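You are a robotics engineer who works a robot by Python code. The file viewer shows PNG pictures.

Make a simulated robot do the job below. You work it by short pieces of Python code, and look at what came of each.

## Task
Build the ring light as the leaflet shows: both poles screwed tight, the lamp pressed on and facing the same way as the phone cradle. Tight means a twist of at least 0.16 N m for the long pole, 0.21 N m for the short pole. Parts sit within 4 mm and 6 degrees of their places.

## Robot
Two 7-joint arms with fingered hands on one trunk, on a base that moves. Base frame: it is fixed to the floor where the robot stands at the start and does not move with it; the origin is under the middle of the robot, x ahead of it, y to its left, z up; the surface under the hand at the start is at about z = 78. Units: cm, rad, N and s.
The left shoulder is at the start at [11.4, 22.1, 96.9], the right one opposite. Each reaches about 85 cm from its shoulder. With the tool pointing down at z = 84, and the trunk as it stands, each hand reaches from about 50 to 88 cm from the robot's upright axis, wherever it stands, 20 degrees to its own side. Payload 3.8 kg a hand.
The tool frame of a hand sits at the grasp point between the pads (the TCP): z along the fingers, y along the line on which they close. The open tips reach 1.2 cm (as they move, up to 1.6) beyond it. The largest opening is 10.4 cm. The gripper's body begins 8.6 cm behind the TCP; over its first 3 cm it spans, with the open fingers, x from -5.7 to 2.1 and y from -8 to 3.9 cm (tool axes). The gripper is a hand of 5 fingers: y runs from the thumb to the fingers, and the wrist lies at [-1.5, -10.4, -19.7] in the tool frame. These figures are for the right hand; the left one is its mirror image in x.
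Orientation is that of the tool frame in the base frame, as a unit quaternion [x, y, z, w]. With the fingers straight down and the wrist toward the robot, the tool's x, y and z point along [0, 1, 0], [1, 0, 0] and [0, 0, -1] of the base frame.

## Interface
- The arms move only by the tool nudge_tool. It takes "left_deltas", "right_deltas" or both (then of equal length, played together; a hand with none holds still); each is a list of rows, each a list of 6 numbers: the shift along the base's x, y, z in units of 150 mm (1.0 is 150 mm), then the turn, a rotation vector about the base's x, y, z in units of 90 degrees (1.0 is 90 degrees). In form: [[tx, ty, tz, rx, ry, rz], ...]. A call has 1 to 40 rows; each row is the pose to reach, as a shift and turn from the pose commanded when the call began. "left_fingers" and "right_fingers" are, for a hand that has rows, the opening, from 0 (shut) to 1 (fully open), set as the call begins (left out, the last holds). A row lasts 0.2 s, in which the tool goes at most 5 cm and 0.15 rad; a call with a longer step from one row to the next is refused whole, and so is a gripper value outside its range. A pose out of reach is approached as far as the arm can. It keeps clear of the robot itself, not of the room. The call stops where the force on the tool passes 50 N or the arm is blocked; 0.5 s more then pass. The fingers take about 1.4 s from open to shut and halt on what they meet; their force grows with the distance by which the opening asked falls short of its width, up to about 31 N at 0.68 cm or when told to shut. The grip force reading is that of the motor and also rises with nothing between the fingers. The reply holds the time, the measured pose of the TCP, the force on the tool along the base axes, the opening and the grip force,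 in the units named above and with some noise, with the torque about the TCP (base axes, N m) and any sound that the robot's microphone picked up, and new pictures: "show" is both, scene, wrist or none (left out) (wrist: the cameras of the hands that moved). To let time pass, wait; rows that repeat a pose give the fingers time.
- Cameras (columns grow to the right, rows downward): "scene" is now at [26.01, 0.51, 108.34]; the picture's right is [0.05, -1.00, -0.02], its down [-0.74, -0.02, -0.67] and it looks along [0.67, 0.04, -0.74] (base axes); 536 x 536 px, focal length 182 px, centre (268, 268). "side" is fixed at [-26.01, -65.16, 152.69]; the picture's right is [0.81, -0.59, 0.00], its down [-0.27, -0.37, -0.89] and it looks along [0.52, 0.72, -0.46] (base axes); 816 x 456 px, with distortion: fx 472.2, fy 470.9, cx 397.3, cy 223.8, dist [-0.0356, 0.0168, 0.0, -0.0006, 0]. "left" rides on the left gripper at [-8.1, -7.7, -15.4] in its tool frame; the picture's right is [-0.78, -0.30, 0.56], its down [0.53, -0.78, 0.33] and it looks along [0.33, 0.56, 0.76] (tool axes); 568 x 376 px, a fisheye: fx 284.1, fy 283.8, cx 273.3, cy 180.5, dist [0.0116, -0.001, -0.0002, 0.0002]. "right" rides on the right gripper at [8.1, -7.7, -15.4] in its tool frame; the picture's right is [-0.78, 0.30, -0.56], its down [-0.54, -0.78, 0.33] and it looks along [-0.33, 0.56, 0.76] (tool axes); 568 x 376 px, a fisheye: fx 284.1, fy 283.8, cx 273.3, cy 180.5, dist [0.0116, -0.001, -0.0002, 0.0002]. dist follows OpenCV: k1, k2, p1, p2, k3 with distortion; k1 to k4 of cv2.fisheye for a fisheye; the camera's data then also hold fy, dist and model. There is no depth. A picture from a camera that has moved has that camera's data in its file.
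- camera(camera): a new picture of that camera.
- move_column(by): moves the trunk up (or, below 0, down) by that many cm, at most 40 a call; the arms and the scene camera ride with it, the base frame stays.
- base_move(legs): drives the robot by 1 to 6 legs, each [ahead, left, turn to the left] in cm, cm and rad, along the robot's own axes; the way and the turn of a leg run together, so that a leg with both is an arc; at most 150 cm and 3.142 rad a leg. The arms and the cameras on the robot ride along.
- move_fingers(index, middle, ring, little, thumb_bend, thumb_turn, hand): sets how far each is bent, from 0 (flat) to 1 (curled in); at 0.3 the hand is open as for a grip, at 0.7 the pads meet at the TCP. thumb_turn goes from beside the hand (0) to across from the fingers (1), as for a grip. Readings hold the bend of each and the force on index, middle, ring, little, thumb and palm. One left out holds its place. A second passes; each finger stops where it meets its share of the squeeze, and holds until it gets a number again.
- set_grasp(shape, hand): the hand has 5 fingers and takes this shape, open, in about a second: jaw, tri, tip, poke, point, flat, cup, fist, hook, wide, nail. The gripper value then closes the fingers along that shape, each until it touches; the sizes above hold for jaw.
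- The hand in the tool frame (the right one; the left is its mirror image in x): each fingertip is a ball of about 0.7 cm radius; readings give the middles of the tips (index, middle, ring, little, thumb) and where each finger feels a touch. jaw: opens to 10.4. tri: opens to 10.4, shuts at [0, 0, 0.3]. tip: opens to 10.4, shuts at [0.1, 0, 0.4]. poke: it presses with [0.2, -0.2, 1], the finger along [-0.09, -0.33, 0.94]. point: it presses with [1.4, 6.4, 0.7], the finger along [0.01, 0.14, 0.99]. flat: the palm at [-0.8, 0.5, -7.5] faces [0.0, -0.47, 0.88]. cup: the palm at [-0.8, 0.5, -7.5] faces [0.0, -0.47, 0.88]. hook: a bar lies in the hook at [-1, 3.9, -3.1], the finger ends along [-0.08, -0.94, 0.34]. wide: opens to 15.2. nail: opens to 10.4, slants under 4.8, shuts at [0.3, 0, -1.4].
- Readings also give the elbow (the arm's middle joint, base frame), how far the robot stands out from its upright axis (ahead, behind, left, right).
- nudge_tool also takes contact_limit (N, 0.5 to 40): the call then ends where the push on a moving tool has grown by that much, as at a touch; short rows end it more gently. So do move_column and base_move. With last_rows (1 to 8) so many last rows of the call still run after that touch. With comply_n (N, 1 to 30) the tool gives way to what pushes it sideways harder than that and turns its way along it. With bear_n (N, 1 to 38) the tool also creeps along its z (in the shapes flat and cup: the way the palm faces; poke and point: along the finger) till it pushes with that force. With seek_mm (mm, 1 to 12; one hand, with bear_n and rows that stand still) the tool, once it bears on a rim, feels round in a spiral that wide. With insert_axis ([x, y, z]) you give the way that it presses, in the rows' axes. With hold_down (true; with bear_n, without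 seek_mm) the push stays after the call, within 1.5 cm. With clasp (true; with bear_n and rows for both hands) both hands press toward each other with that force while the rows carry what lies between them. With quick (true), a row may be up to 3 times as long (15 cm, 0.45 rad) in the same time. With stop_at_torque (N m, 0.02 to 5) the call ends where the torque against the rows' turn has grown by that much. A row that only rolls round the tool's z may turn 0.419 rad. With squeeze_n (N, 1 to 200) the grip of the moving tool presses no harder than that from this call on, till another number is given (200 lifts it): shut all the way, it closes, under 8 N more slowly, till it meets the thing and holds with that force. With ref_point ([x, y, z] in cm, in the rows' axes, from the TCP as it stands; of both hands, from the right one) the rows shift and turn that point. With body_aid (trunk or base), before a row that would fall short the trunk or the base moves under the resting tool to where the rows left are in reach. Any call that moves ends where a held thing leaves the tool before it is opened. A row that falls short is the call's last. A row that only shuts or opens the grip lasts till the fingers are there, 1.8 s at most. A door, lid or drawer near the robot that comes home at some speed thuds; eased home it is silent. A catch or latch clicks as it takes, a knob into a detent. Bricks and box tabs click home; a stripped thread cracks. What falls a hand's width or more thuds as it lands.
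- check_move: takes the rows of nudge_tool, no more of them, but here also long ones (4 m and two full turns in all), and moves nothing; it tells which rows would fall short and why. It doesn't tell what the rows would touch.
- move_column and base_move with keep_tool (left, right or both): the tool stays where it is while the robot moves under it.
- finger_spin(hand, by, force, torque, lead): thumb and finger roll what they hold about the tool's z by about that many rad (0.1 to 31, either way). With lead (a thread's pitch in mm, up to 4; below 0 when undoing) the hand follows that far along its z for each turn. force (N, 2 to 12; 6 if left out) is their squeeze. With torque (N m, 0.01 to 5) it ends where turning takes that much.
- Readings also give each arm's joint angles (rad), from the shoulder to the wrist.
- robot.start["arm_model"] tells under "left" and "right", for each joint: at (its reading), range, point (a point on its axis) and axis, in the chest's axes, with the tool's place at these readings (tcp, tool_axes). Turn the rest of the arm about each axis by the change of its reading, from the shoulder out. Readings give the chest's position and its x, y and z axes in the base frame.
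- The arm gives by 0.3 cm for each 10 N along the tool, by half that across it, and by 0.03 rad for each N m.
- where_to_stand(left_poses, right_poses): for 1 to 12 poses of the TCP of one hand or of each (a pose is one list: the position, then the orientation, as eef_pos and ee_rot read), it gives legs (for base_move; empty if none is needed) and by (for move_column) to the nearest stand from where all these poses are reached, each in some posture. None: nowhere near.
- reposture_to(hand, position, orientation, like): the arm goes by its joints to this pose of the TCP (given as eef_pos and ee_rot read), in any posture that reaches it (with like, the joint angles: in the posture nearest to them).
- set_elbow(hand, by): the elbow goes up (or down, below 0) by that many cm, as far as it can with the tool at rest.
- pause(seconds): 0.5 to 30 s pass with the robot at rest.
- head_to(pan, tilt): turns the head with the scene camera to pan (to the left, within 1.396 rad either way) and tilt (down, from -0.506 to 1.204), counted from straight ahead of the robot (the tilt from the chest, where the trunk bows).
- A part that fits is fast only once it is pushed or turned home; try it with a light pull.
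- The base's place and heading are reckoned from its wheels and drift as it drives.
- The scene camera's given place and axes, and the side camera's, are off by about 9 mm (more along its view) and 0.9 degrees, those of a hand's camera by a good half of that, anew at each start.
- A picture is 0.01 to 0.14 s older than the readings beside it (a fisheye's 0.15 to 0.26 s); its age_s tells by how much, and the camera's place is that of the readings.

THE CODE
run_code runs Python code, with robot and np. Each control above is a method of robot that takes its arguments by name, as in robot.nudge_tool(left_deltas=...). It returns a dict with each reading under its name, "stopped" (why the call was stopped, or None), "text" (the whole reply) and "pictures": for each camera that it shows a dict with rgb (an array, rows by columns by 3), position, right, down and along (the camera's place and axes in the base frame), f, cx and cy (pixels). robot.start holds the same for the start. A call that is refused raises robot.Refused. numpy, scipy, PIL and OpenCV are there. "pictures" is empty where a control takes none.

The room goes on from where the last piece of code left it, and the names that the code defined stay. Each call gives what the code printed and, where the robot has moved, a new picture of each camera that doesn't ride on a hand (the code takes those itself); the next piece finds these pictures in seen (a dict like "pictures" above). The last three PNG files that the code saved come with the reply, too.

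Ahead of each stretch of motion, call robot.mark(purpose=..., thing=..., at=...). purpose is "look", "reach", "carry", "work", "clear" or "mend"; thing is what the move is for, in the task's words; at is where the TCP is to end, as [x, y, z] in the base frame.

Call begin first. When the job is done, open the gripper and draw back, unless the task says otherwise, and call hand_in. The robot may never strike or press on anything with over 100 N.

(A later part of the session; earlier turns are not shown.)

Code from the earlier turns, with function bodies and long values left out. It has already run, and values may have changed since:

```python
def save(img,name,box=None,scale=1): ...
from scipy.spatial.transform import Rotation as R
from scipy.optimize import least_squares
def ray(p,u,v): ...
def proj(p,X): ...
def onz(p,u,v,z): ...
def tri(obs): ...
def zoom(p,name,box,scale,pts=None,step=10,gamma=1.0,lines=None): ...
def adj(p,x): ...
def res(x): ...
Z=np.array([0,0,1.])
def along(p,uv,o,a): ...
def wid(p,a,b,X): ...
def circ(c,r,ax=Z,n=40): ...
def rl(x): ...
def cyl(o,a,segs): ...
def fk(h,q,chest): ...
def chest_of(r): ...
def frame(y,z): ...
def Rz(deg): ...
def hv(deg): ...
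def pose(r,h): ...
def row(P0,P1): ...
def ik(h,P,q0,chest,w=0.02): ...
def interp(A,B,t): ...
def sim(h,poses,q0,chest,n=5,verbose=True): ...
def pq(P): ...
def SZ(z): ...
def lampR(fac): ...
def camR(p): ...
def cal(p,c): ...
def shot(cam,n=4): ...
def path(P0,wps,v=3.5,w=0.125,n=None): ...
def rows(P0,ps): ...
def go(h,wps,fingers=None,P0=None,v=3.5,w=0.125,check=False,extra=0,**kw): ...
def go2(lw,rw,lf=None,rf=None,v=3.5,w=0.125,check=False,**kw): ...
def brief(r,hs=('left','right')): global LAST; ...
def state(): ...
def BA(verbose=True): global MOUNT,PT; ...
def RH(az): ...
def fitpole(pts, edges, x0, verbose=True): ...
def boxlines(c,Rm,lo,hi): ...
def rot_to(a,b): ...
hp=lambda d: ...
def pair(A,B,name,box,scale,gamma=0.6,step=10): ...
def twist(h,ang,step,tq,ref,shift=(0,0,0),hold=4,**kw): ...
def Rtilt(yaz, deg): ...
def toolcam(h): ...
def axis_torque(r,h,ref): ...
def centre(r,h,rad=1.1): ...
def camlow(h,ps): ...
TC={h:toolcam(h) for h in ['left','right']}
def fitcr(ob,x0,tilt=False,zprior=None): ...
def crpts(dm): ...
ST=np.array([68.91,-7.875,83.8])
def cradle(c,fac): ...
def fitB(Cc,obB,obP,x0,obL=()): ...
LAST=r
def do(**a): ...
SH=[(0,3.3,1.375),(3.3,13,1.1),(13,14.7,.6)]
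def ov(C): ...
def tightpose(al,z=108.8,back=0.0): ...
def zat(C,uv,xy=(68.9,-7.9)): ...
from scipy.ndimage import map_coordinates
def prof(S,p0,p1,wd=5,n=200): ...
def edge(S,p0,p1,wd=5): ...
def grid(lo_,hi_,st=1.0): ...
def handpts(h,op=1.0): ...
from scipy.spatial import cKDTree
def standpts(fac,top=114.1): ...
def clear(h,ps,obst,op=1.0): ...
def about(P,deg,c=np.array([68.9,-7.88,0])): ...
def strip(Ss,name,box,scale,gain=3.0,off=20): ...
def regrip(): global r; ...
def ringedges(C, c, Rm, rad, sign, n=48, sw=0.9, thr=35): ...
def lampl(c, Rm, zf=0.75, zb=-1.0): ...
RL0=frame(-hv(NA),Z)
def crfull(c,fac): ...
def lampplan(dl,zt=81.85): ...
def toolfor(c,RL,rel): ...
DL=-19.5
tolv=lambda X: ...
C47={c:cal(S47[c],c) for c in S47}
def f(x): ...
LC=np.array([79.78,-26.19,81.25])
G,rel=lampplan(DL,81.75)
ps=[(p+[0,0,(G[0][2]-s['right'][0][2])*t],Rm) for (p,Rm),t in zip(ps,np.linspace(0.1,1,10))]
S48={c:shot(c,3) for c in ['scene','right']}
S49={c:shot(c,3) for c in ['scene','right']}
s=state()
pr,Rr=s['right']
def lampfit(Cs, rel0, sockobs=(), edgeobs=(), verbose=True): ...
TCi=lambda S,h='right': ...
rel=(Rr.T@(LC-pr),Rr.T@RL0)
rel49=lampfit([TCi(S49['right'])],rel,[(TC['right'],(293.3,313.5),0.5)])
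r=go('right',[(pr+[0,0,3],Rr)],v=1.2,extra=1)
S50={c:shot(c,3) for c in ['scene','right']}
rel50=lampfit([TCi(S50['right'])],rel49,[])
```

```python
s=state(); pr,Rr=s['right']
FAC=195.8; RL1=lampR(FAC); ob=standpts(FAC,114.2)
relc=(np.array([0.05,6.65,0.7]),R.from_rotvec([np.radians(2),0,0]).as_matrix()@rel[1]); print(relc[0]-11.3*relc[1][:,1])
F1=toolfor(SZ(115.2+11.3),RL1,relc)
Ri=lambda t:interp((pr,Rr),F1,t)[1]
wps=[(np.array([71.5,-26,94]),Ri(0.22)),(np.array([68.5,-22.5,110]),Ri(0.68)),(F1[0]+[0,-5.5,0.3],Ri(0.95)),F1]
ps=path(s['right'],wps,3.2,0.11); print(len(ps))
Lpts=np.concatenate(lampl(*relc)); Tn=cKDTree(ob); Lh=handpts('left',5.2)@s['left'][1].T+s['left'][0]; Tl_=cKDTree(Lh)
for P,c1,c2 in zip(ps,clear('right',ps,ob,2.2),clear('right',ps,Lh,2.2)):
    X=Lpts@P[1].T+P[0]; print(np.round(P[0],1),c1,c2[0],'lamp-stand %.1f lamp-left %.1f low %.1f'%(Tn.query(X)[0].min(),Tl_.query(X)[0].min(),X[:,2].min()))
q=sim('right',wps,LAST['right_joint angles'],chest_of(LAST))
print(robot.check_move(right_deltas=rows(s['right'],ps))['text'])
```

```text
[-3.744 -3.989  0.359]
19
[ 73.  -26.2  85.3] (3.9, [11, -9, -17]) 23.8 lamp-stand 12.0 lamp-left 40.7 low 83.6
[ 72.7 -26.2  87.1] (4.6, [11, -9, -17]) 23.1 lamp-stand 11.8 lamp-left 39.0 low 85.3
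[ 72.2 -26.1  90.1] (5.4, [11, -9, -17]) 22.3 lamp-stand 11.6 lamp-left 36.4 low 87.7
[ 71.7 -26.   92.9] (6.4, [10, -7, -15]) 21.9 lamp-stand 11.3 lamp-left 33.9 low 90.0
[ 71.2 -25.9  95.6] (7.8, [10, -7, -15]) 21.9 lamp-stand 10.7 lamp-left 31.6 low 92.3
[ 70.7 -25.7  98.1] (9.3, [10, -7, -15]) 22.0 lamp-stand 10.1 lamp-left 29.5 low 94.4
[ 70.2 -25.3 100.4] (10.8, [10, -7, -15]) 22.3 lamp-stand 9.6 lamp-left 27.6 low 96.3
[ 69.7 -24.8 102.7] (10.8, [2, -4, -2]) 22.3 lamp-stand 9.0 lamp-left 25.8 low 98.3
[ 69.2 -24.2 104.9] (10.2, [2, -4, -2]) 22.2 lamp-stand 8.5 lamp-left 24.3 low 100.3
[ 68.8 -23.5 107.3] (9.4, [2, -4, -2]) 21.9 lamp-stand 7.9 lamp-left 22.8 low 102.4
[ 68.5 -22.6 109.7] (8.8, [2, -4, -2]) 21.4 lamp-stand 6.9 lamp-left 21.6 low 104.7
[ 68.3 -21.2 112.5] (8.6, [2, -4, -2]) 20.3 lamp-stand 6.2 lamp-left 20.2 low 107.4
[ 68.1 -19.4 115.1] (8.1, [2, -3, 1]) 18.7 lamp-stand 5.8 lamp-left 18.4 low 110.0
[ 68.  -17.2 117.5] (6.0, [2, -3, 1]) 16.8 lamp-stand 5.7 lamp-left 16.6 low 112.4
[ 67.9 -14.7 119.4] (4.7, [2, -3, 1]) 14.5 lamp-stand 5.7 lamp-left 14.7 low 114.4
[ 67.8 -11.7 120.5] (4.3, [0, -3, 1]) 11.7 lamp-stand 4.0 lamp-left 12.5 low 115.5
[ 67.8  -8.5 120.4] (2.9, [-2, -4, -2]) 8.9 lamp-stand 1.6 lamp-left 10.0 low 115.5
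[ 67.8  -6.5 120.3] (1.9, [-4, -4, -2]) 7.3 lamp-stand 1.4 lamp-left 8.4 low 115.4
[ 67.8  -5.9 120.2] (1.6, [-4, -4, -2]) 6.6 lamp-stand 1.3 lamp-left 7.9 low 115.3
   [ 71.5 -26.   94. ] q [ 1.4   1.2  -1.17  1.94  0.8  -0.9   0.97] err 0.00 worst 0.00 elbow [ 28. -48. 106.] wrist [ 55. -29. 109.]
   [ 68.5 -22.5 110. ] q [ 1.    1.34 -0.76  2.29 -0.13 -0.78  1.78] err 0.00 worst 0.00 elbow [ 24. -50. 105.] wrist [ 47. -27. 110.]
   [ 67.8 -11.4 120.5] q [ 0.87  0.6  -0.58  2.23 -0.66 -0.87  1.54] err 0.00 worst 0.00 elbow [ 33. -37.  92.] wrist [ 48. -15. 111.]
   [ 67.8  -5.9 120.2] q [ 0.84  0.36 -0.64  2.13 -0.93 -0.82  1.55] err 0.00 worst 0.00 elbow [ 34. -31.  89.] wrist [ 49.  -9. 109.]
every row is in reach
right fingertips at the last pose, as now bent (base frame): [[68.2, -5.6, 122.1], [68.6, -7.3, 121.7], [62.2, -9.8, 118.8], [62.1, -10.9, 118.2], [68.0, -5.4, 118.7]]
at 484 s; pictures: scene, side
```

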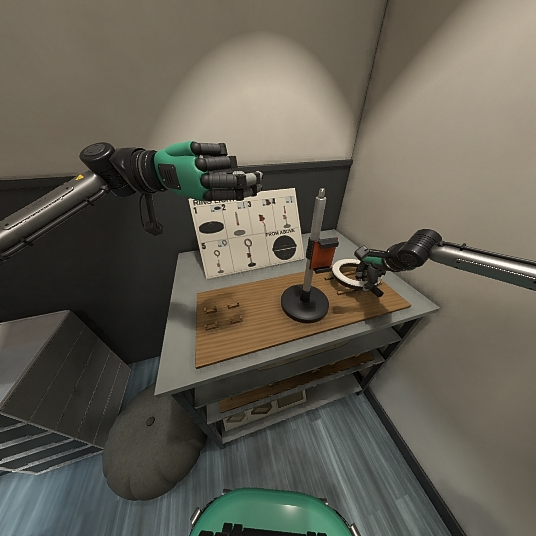

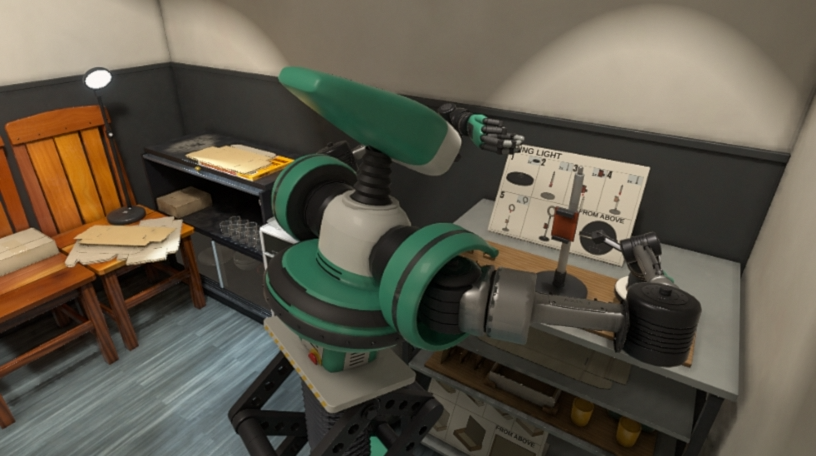

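```python
A=onz(C47['scene'],335,229.5,77.9); B=onz(C47['scene'],440,307.5,77.9); print(A,B)
A2=onz(C47['side'],738.5,263,77.9); B2=onz(C47['side'],742,398,77.9); print(A2,B2)
# wall foot on the floor
print([onz(C47['scene'],u,v,0) for u,v in [(365,385),(440,480),(480,533)]])
dw=(A2-B2)[:2]; dw/=np.linalg.norm(dw); nw=np.array([-dw[1],dw[0]])
q=np.array(LAST['right_joint angles']); ch=chest_of(LAST)
for P in ps:
    q,e=ik('right',P,q,ch); el=fk('right',q,ch)[2][3]; print(np.round(el),round(float((el[:2]-B2[:2])@nw),1),end=' | ')
print((np.array([34.6,-44.6])-B2[:2])@nw)
```

```text
[126.661 -31.541  77.9  ] [ 70.225 -51.451  77.9  ]
[126.29  -31.038  77.9  ] [ 69.963 -52.806  77.9  ]
[array([ 76.635, -54.051,   0.   ]), array([ 40.02 , -73.194,   0.   ]), array([ 27.066, -79.246,   0.   ])]
[ 34. -45. 108.] 20.4 | [ 33. -46. 107.] 20.0 | [ 31. -47. 106.] 19.6 | [ 29. -48. 106.] 19.3 | [ 27. -49. 106.] 19.1 | [ 26. -49. 107.] 19.1 | [ 25. -50. 107.] 19.1 | [ 24. -50. 107.] 19.2 | [ 23. -50. 107.] 19.3 | [ 23. -50. 106.] 19.3 | [ 23. -50. 105.] 19.4 | [ 25. -49. 103.] 19.7 | [ 27. -47. 100.] 20.6 | [ 29. -45.  97.] 22.2 | [ 31. -41.  94.] 24.5 | [ 33. -37.  92.] 27.6 | [ 34. -34.  90.] 30.7 | [ 34. -32.  90.] 32.4 | [ 35. -31.  89.] 33.0 | 20.401378289649262
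at 484 s; pictures: none, as the robot has not moved
```

```python
ps=path(s['right'],wps,3.0,0.1)
robot.mark(purpose='carry',thing='lamp',at=[float(x) for x in F1[0]])
r=do(right_deltas=rows(s['right'],ps))
print(r['right_fingertips'])
S51={c:shot(c,4) for c in ['scene','left','right','side']}; C51={c:cal(S51[c],c) for c in S51}
pr,Rr=pose(r,'right'); Lw=(pr+Rr@relc[0],Rr@relc[1])
zoom(S51['right'],'a.png',(160,40,420,376),3,gamma=0.7,step=20,lines=[proj(C51['right'],l) for l in lampl(*Lw,0.75,-0.8)+cyl(SZ(99.45),Z,SH)])
zoom(S51['left'],'b.png',(180,140,420,320),4.5,gamma=0.7,step=20,lines=[proj(C51['left'],l) for l in lampl(*Lw,0.75,-0.8)+cyl(SZ(99.45),Z,SH)])
zoom(S51['scene'],'c.png',(270,70,400,280),4.5,gamma=0.7,step=20,lines=[proj(C51['scene'],l) for l in lampl(*Lw,0.75,-0.8)+cyl(SZ(99.45),Z,SH)])
```

```text
t 488.6 stopped None
right [68.03, -5.94, 120.26] [0.511, 0.474, 0.636, 0.332] F [0.6, 0.9, -2.6] T [0.03, 0.03, 0.03] gap 1.96 grip 30.1 
   ff [15.7, 11.5, 0.1, 0.0, 27.7, 0.0] q [1.688, 0.773, -1.499, 2.126, -0.679, -1.358, 2.103] elbow [38.87, -40.55, 108.42]
   + right_touch : [[1.01, 1.29, 0.43], [-1.0, 1.41, 0.36], None, None, [0.13, -1.23, 0.12]]
   + right joints allow a turn about the tool's z of : [2.618, -5.934]
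[[0.93, 1.7, 0.44], [-0.92, 1.72, 0.24], [-2.5, -0.41, -6.62], [-3.68, -0.69, -7.03], [0.05, -1.55, 0.17]]
at 489 s; pictures: scene, side, a.png, b.png, c.png
```

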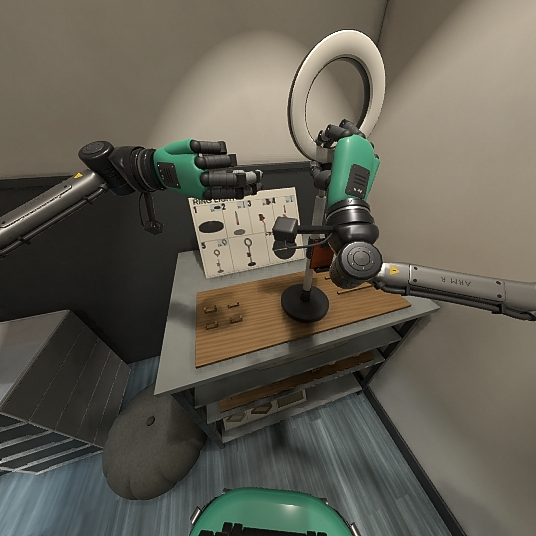

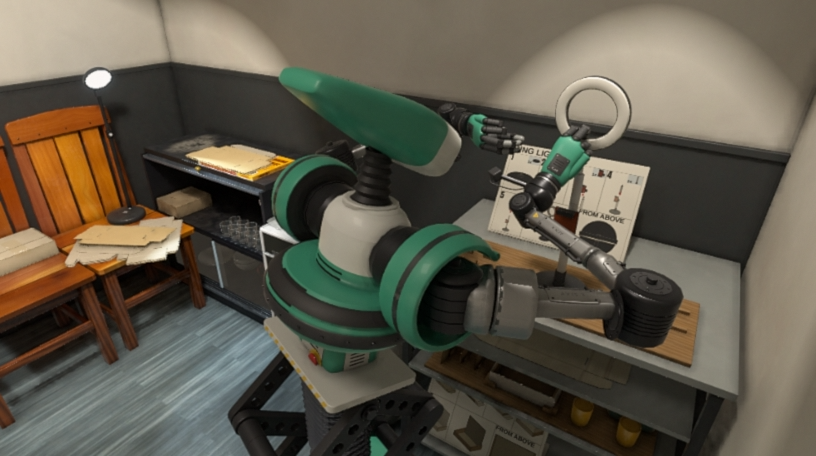

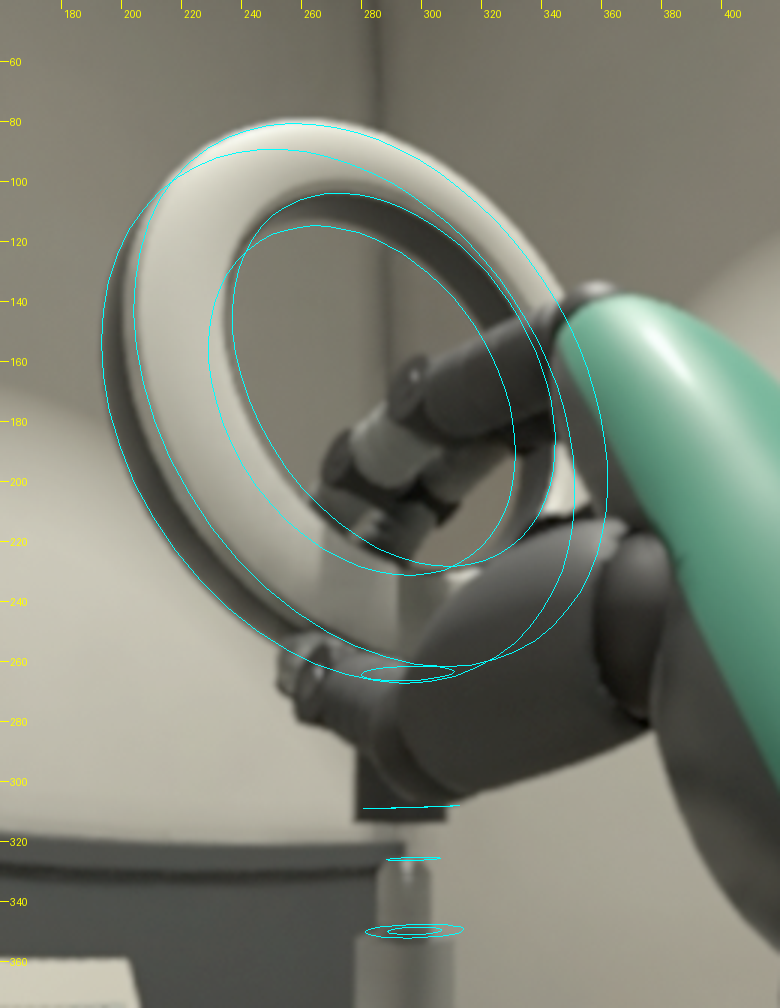

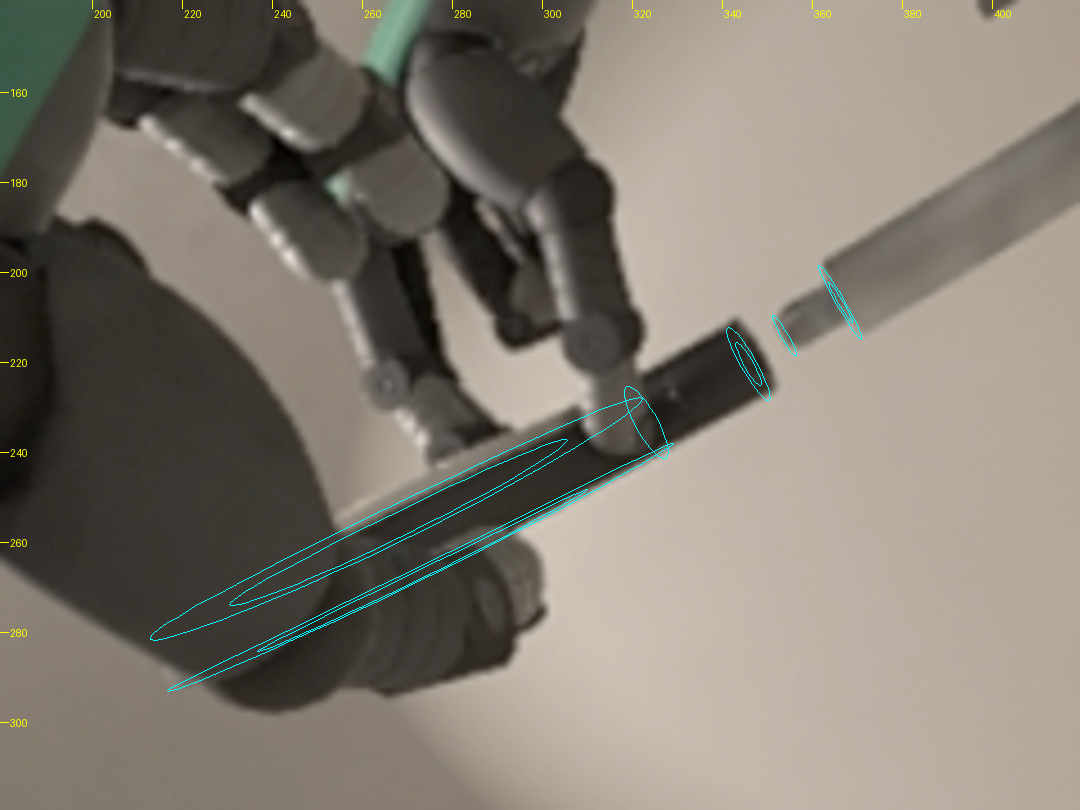

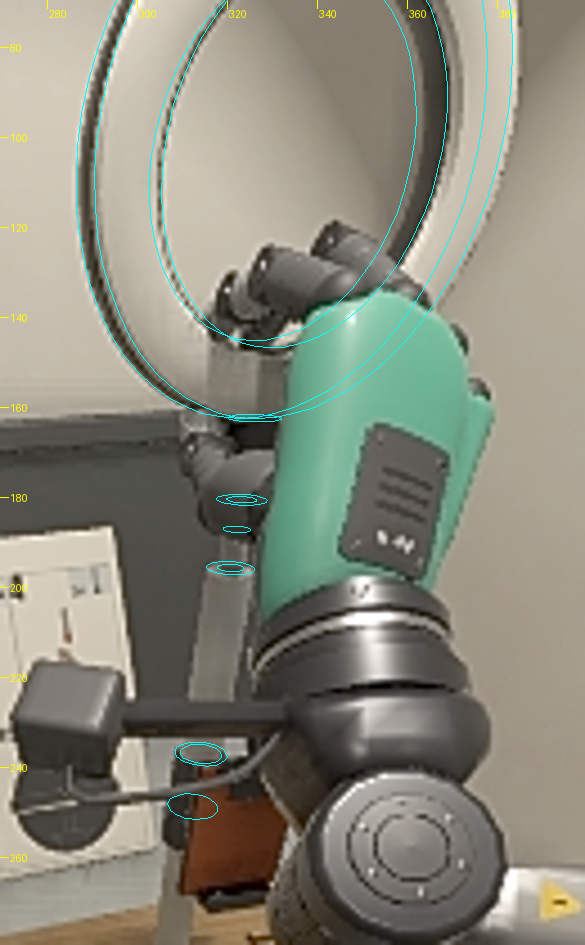

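```python
zoom(S51['right'],'a.png',(262,280,332,376),10,gamma=0.7,step=10)
zoom(S51['left'],'b.png',(310,185,390,250),13,gamma=0.7,step=10)
zoom(S51['side'],'c.png',(545,65,645,165),9,gamma=0.8,step=10,lines=[proj(C51['side'],l) for l in lampl(*Lw,0.75,-0.8)])
```

```text
at 489 s; pictures: a.png, b.png, c.png
```

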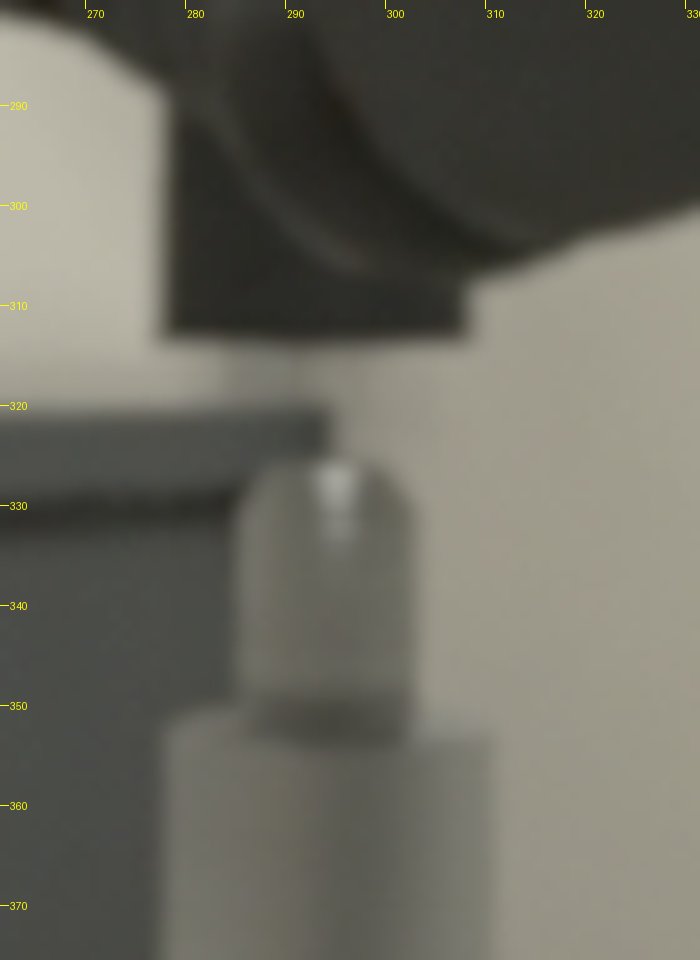

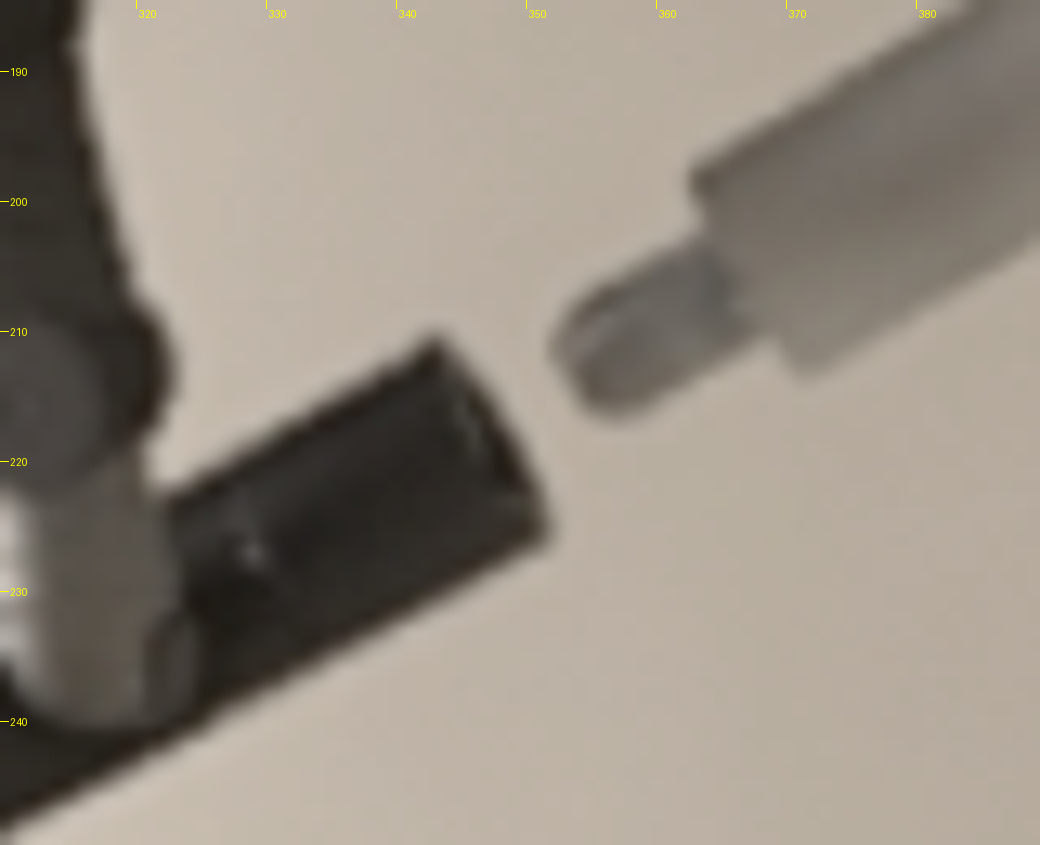

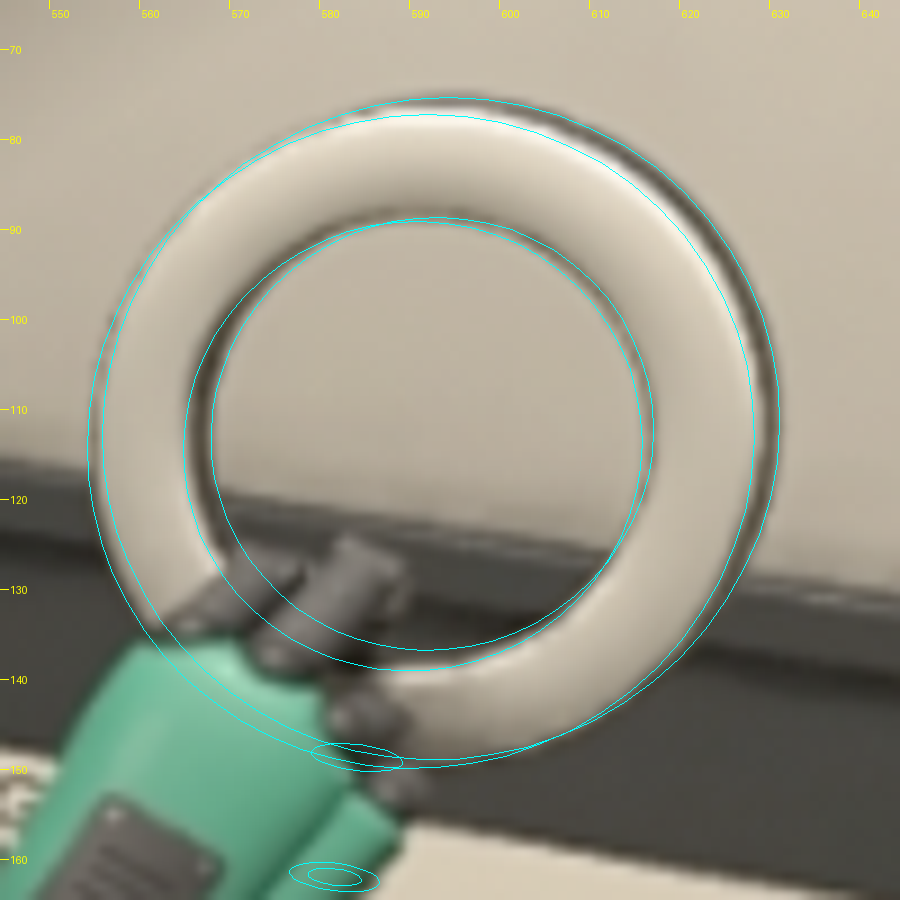

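```python
CL,CR,CD,CS=C51['left'],C51['right'],C51['side'],C51['scene']
# shift each hand camera so that the pole falls on ST
def snap(C,obs):
    f=lambda x:np.concatenate([np.concatenate([proj(adj(C,np.r_[x,0,0,0]),SZ(z))[0]-uv for z,uv in obs])/0.3,x/0.3])
    x=least_squares(f,np.zeros(3)).x; print('shift',x); return adj(C,np.r_[x,0,0,0])
CLs=snap(CL,[(112.45,(366.75,205.8)),(114.2,(353.3,213.8))]); CRs=snap(CR,[(112.45,(294.3,352.5)),(114.2,(294.1,325.5))])
so,e=tri([(CLs,347.4,218.0),(CRs,292.9,313.3)]); print('socket',so,e,'offset',so[:2]-ST[:2])
g=S51['left']['rgb'].astype(float).mean(2)
def vedge(u,v0,v1):
    t=np.linspace(v0,v1,100); v=map_coordinates(g,[t,np.full(100,u)],order=1); m=(v[:8].mean()+v[-8:].mean())/2; i=np.argmax((v-m)*np.sign(v[0]-m)<0); return t[i]
low=[(u,vedge(u,226.2+(351.8-u)*0.53-4,226.2+(351.8-u)*0.53+4)) for u in (349,345,340,335,330)]
up=[(u,vedge(u,209.8+(343-u)*0.595-4,209.8+(343-u)*0.595+4)) for u in (341,337,333,329,325)]
print(low,up)
for nm,L in (('low',low),('up',up)):
    out=[]
    for uv in L:
        c0,d=ray(CLs,*uv); n=np.cross(d,Z); n/=np.linalg.norm(n); out.append((round(zat(CLs,uv),2),round(float((SZ(0)-c0)@n),3)))
    print(nm,out)
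zoom(S51['left'],'b.png',(230,205,360,290),8,gamma=0.5,step=10,lines=[proj(CLs,l) for l in lampl(so+[0,0,11.3],RL1,0.8,-0.8)])
zoom(S51['right'],'a.png',(160,40,420,376),3,gamma=0.7,step=20,lines=[proj(CRs,l) for l in lampl(so+[0,0,11.3],RL1,0.75,-0.8)+cyl(SZ(99.45),Z,SH)])
```

```text
shift [ 0.092 -0.127  0.07 ]
shift [ 0.696 -0.532  0.013]
socket [ 68.977  -7.835 115.077] [0.01, 0.01] offset [0.067 0.04 ]
[(349, np.float64(227.72440404040404)), (345, np.float64(230.0060202020202)), (340, np.float64(232.65602020202022)), (335, np.float64(235.3060202020202)), (330, np.float64(237.9560202020202))] [(341, np.float64(211.6768686868687)), (337, np.float64(214.05686868686868)), (333, np.float64(216.3560606060606)), (329, np.float64(218.57444444444448)), (325, np.float64(220.71202020202023))]
low [(np.float64(115.49), 1.162), (np.float64(116.04), 1.163), (np.float64(116.72), 1.147), (np.float64(117.41), 1.132), (np.float64(118.1), 1.12)]
up [(np.float64(115.38), -0.947), (np.float64(115.94), -0.944), (np.float64(116.5), -0.948), (np.float64(117.05), -0.959), (np.float64(117.61), -0.978)]
at 489 s; pictures: b.png, a.png
```

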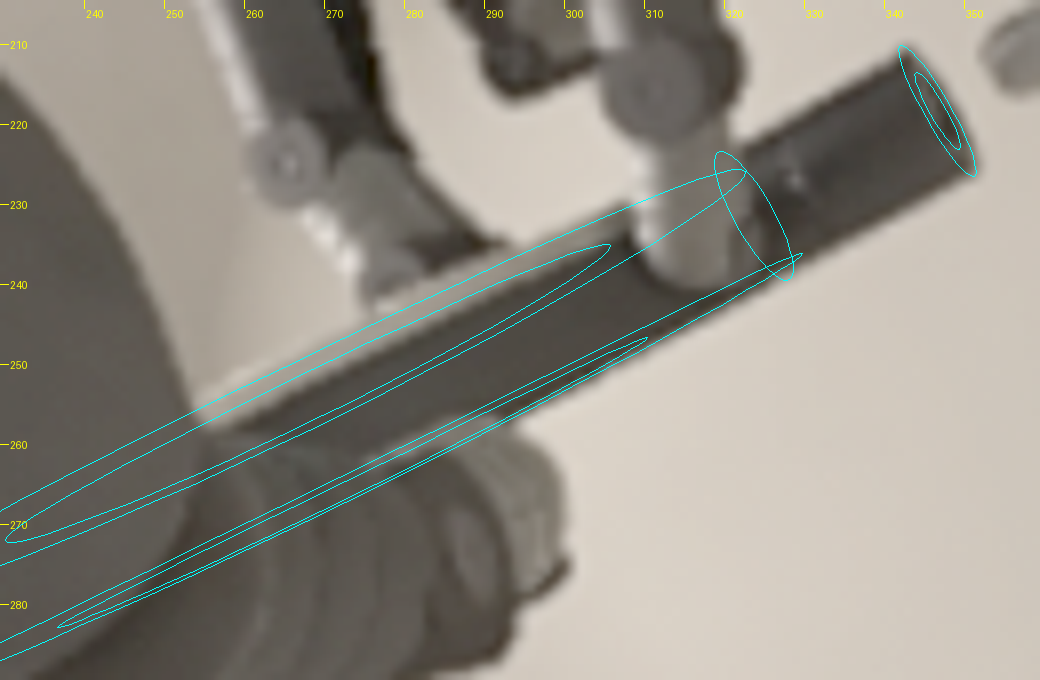

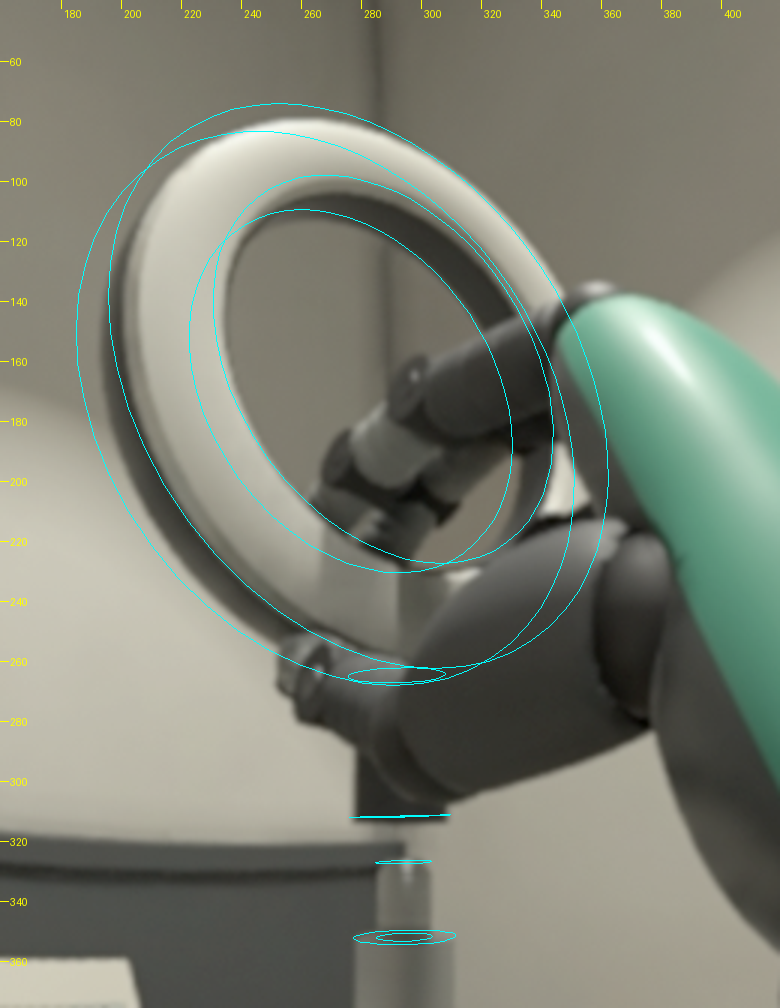

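```python
s=state(); pr,Rr=s['right']
SO=Rr.T@(so-pr)
rv=np.cross(Z,hv(FAC+180))*np.radians(0.5)/(np.pi/2)
robot.mark(purpose='carry',thing='lamp',at=[67.9,-6.0,117.6])
zs=np.arange(0.25,2.76,0.25)
rws=[[float(-0.09/15*min(1,z/0.5)),float(-0.05/15*min(1,z/0.5)),float(-z/15)]+[float(x*min(1,z/0.5)) for x in rv] for z in zs]
r=do(right_deltas=rws,ref_point=[float(x) for x in so-pr],contact_limit=5)
print(r['right_fingertips'])
S52={c:shot(c,3) for c in ['scene','left','right']}; C52={c:cal(S52[c],c) for c in S52}
pair(S51['right'],S52['right'],'a.png',(262,270,332,376),7,gamma=0.7)
pair(S51['left'],S52['left'],'b.png',(310,185,390,250),8,gamma=0.7)
```

```text
t 491.3 stopped None
right [67.92, -6.06, 117.57] [0.511, 0.473, 0.636, 0.332] F [1.1, -0.8, 2.4] T [0.03, 0.05, 0.02] gap 1.87 grip 30.2 
   ff [20.6, 12.2, 0.1, 0.1, 28.5, 0.1] q [1.628, 0.777, -1.524, 2.128, -0.756, -1.375, 2.133] elbow [38.71, -40.37, 106.51]
   + right_touch : [[1.2, 1.31, 0.43], [-0.94, 1.43, 0.22], None, None, [0.2, -1.36, 0.25]]
   + right joints allow a turn about the tool's z of : [2.618, -5.934]
   + heard : snap
[[1.05, 1.55, 0.34], [-0.78, 1.82, 0.3], [-2.5, -0.41, -6.62], [-3.68, -0.69, -7.03], [0.16, -1.68, 0.14]]
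at 491 s; pictures: scene, side, a.png, b.png
```

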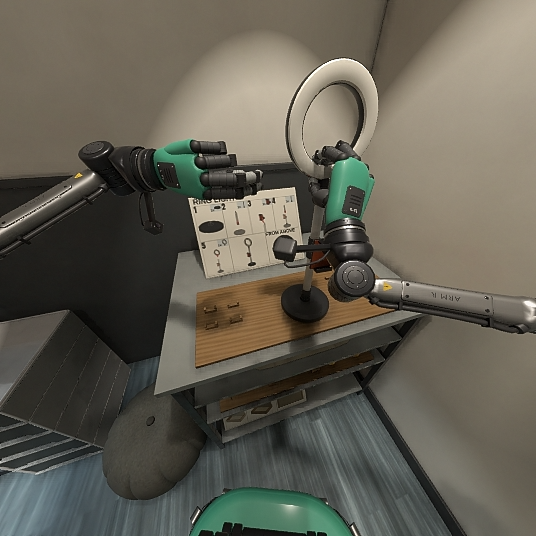

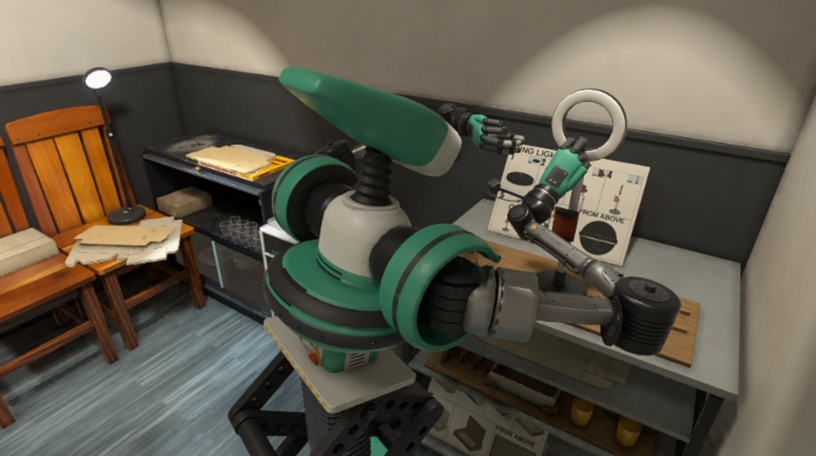

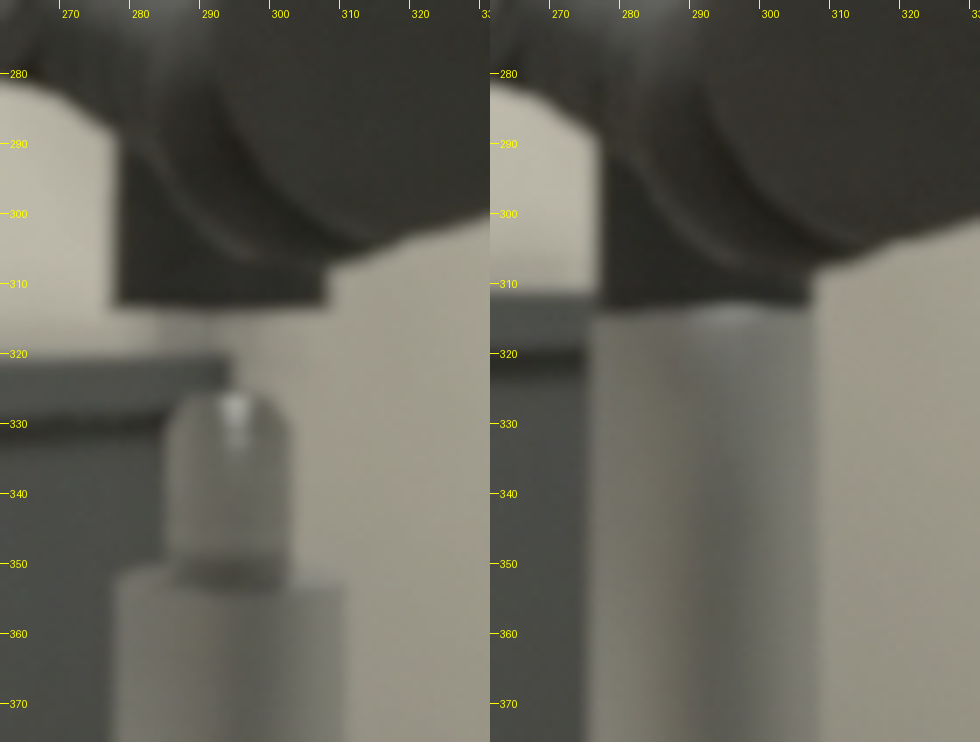

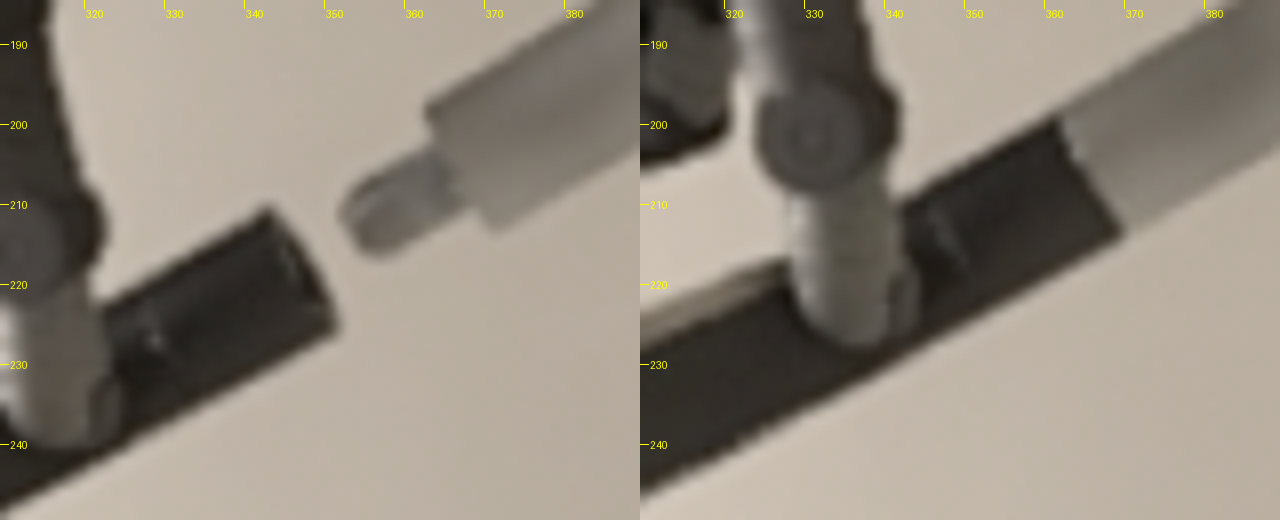

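```python
robot.mark(purpose='work',thing='lamp',at=[67.9,-6.05,117.4])
z0=LAST['right_eef_pos'][2]
r=do(right_deltas=[[0,0,0,0,0,0]]*6,bear_n=12,insert_axis=[0,0,-1])
Sp=shot('left',3)
r=do(right_deltas=[[0,0,float(z/15),0,0,0] for z in np.arange(0.06,0.67,0.06)],contact_limit=16)
Sq=shot('left',3); Sr=shot('right',3)
pair(Sp,Sq,'b.png',(320,175,400,240),8,gamma=0.7)
pair(S52['right'],Sr,'a.png',(262,270,332,376),7,gamma=0.7)
```

```text
t 492.9 stopped None
right [67.96, -5.85, 117.47] [0.509, 0.474, 0.635, 0.335] F [1.7, 2.0, 11.1] T [-0.29, -0.13, 0.01] gap 2.01 grip 29.6 
   ff [22.4, 14.3, 0.0, 0.1, 24.6, 0.1] q [1.623, 0.775, -1.524, 2.124, -0.764, -1.374, 2.129] elbow [38.58, -40.4, 106.65]
   + left_mean force : [0.15, 0.14, 0.2]
   + right_mean force : [1.94, -0.09, 8.86]
   + right_touch : [[0.08, 1.36, 0.4], [-1.01, 1.6, 0.37], None, None, [-0.03, -0.97, 0.22]]
   + right joints allow a turn about the tool's z of : [2.618, -5.934]
t 495.6 stopped None
right [67.99, -6.16, 117.57] [0.516, 0.473, 0.633, 0.331] F [0.9, 0.9, -2.2] T [0.01, 0.08, -0.01] gap 1.81 grip 30.3 
   ff [16.0, 12.1, 0.1, 0.0, 28.1, 0.0] q [1.623, 0.777, -1.511, 2.131, -0.744, -1.375, 2.121] elbow [38.58, -40.4, 106.65]
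   + right_touch : [[0.78, 1.26, 0.4], [-0.92, 1.38, 0.24], None, None, [0.11, -1.18, 0.35]]
   + right joints allow a turn about the tool's z of : [2.618, -5.934]
at 496 s; pictures: scene, side, b.png, a.png
```

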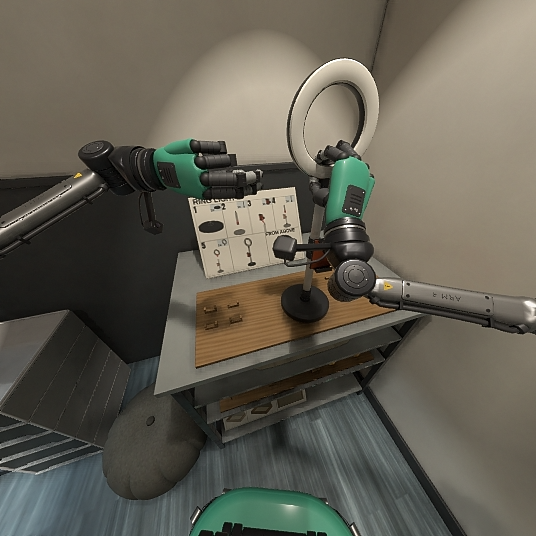

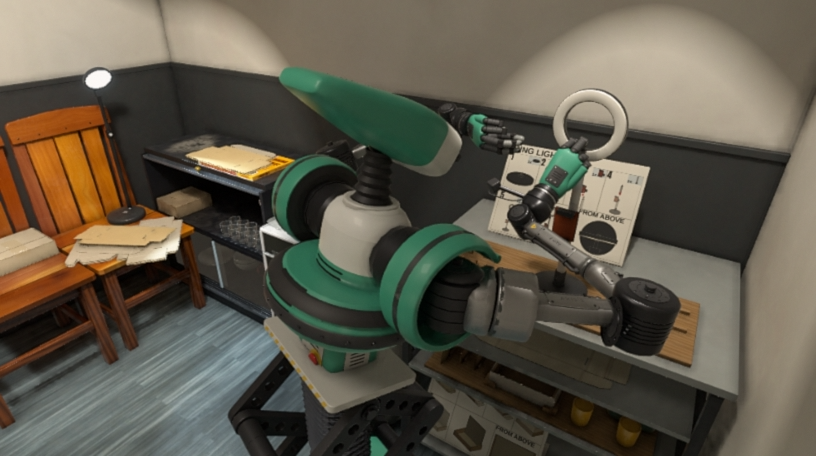

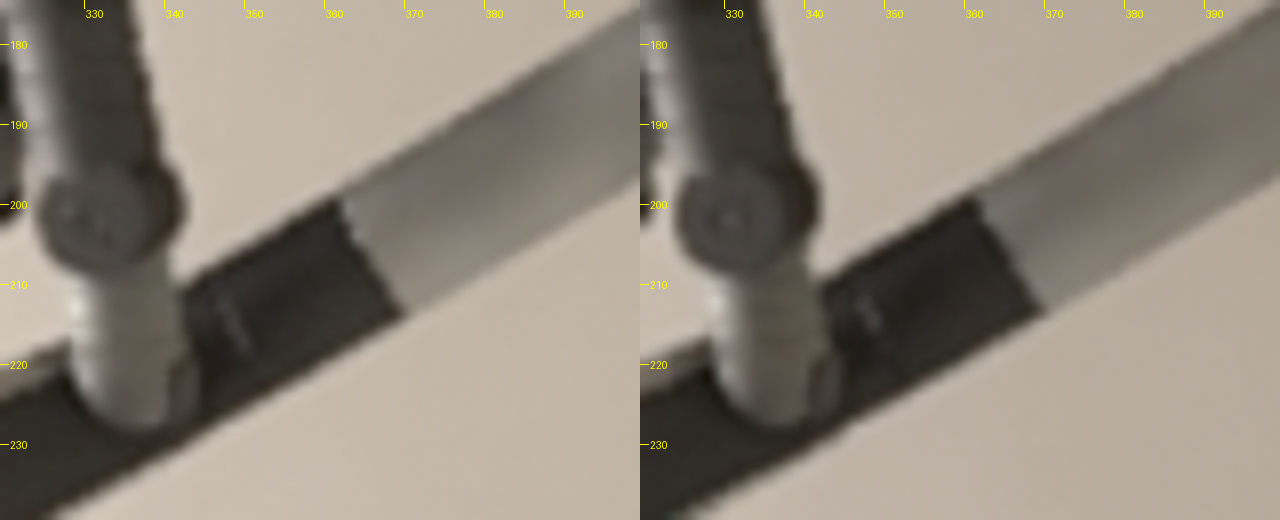

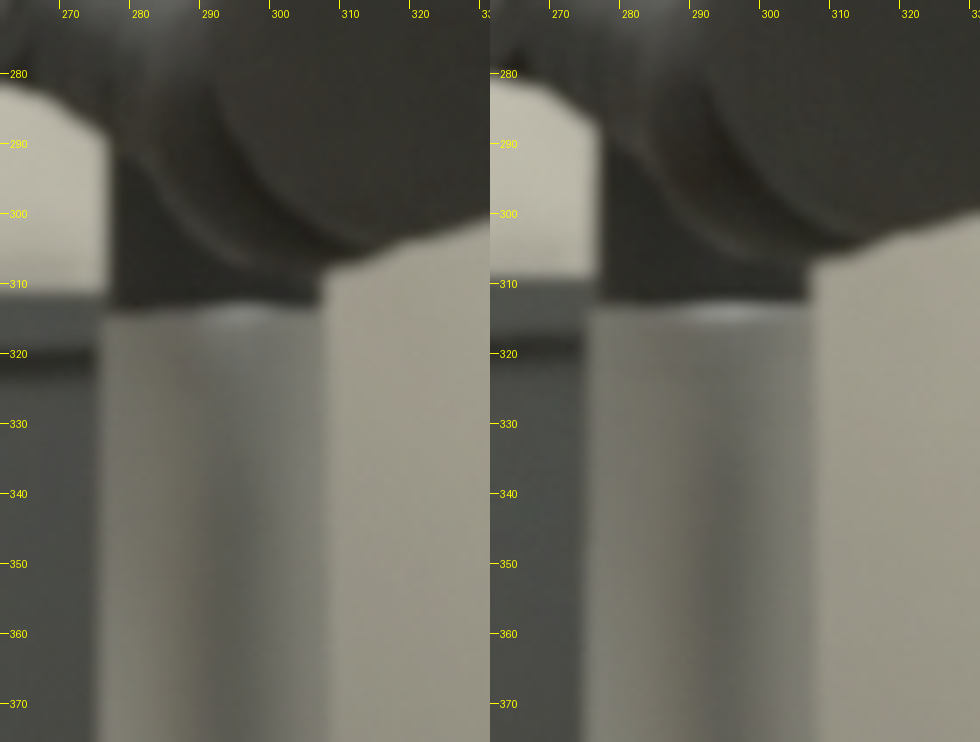

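```python
r=do(right_deltas=[[0,0,0.1/15,0,0,0],[0,0,0.2/15,0,0,0],[0,0,0.2/15,0,0,0],[0,0,0.2/15,0,0,0]])
Sq2=shot('left',3); Sr2=shot('right',3)
pair(Sq,Sq2,'b.png',(320,175,400,240),8,gamma=0.7)
pair(Sr,Sr2,'a.png',(262,270,332,376),7,gamma=0.7)
```

```text
t 496.5 stopped None
right [67.99, -6.02, 117.69] [0.515, 0.475, 0.633, 0.33] F [-0.4, -0.7, -6.9] T [0.05, 0.12, 0.04] gap 1.79 grip 30.0 
   ff [16.3, 10.8, 0.1, 0.1, 30.2, 0.0] q [1.625, 0.777, -1.508, 2.135, -0.737, -1.374, 2.117] elbow [38.4, -40.61, 106.7]
   + left_mean force : [-0.3, -0.09, 0.17]
   + right_mean force : [-0.07, 0.18, -5.79]
   + right_touch : [[0.84, 1.15, 0.37], [-0.84, 1.26, 0.31], None, None, [0.11, -1.34, 0.32]]
   + right joints allow a turn about the tool's z of : [2.618, -5.934]
at 497 s; pictures: scene, side, b.png, a.png
```

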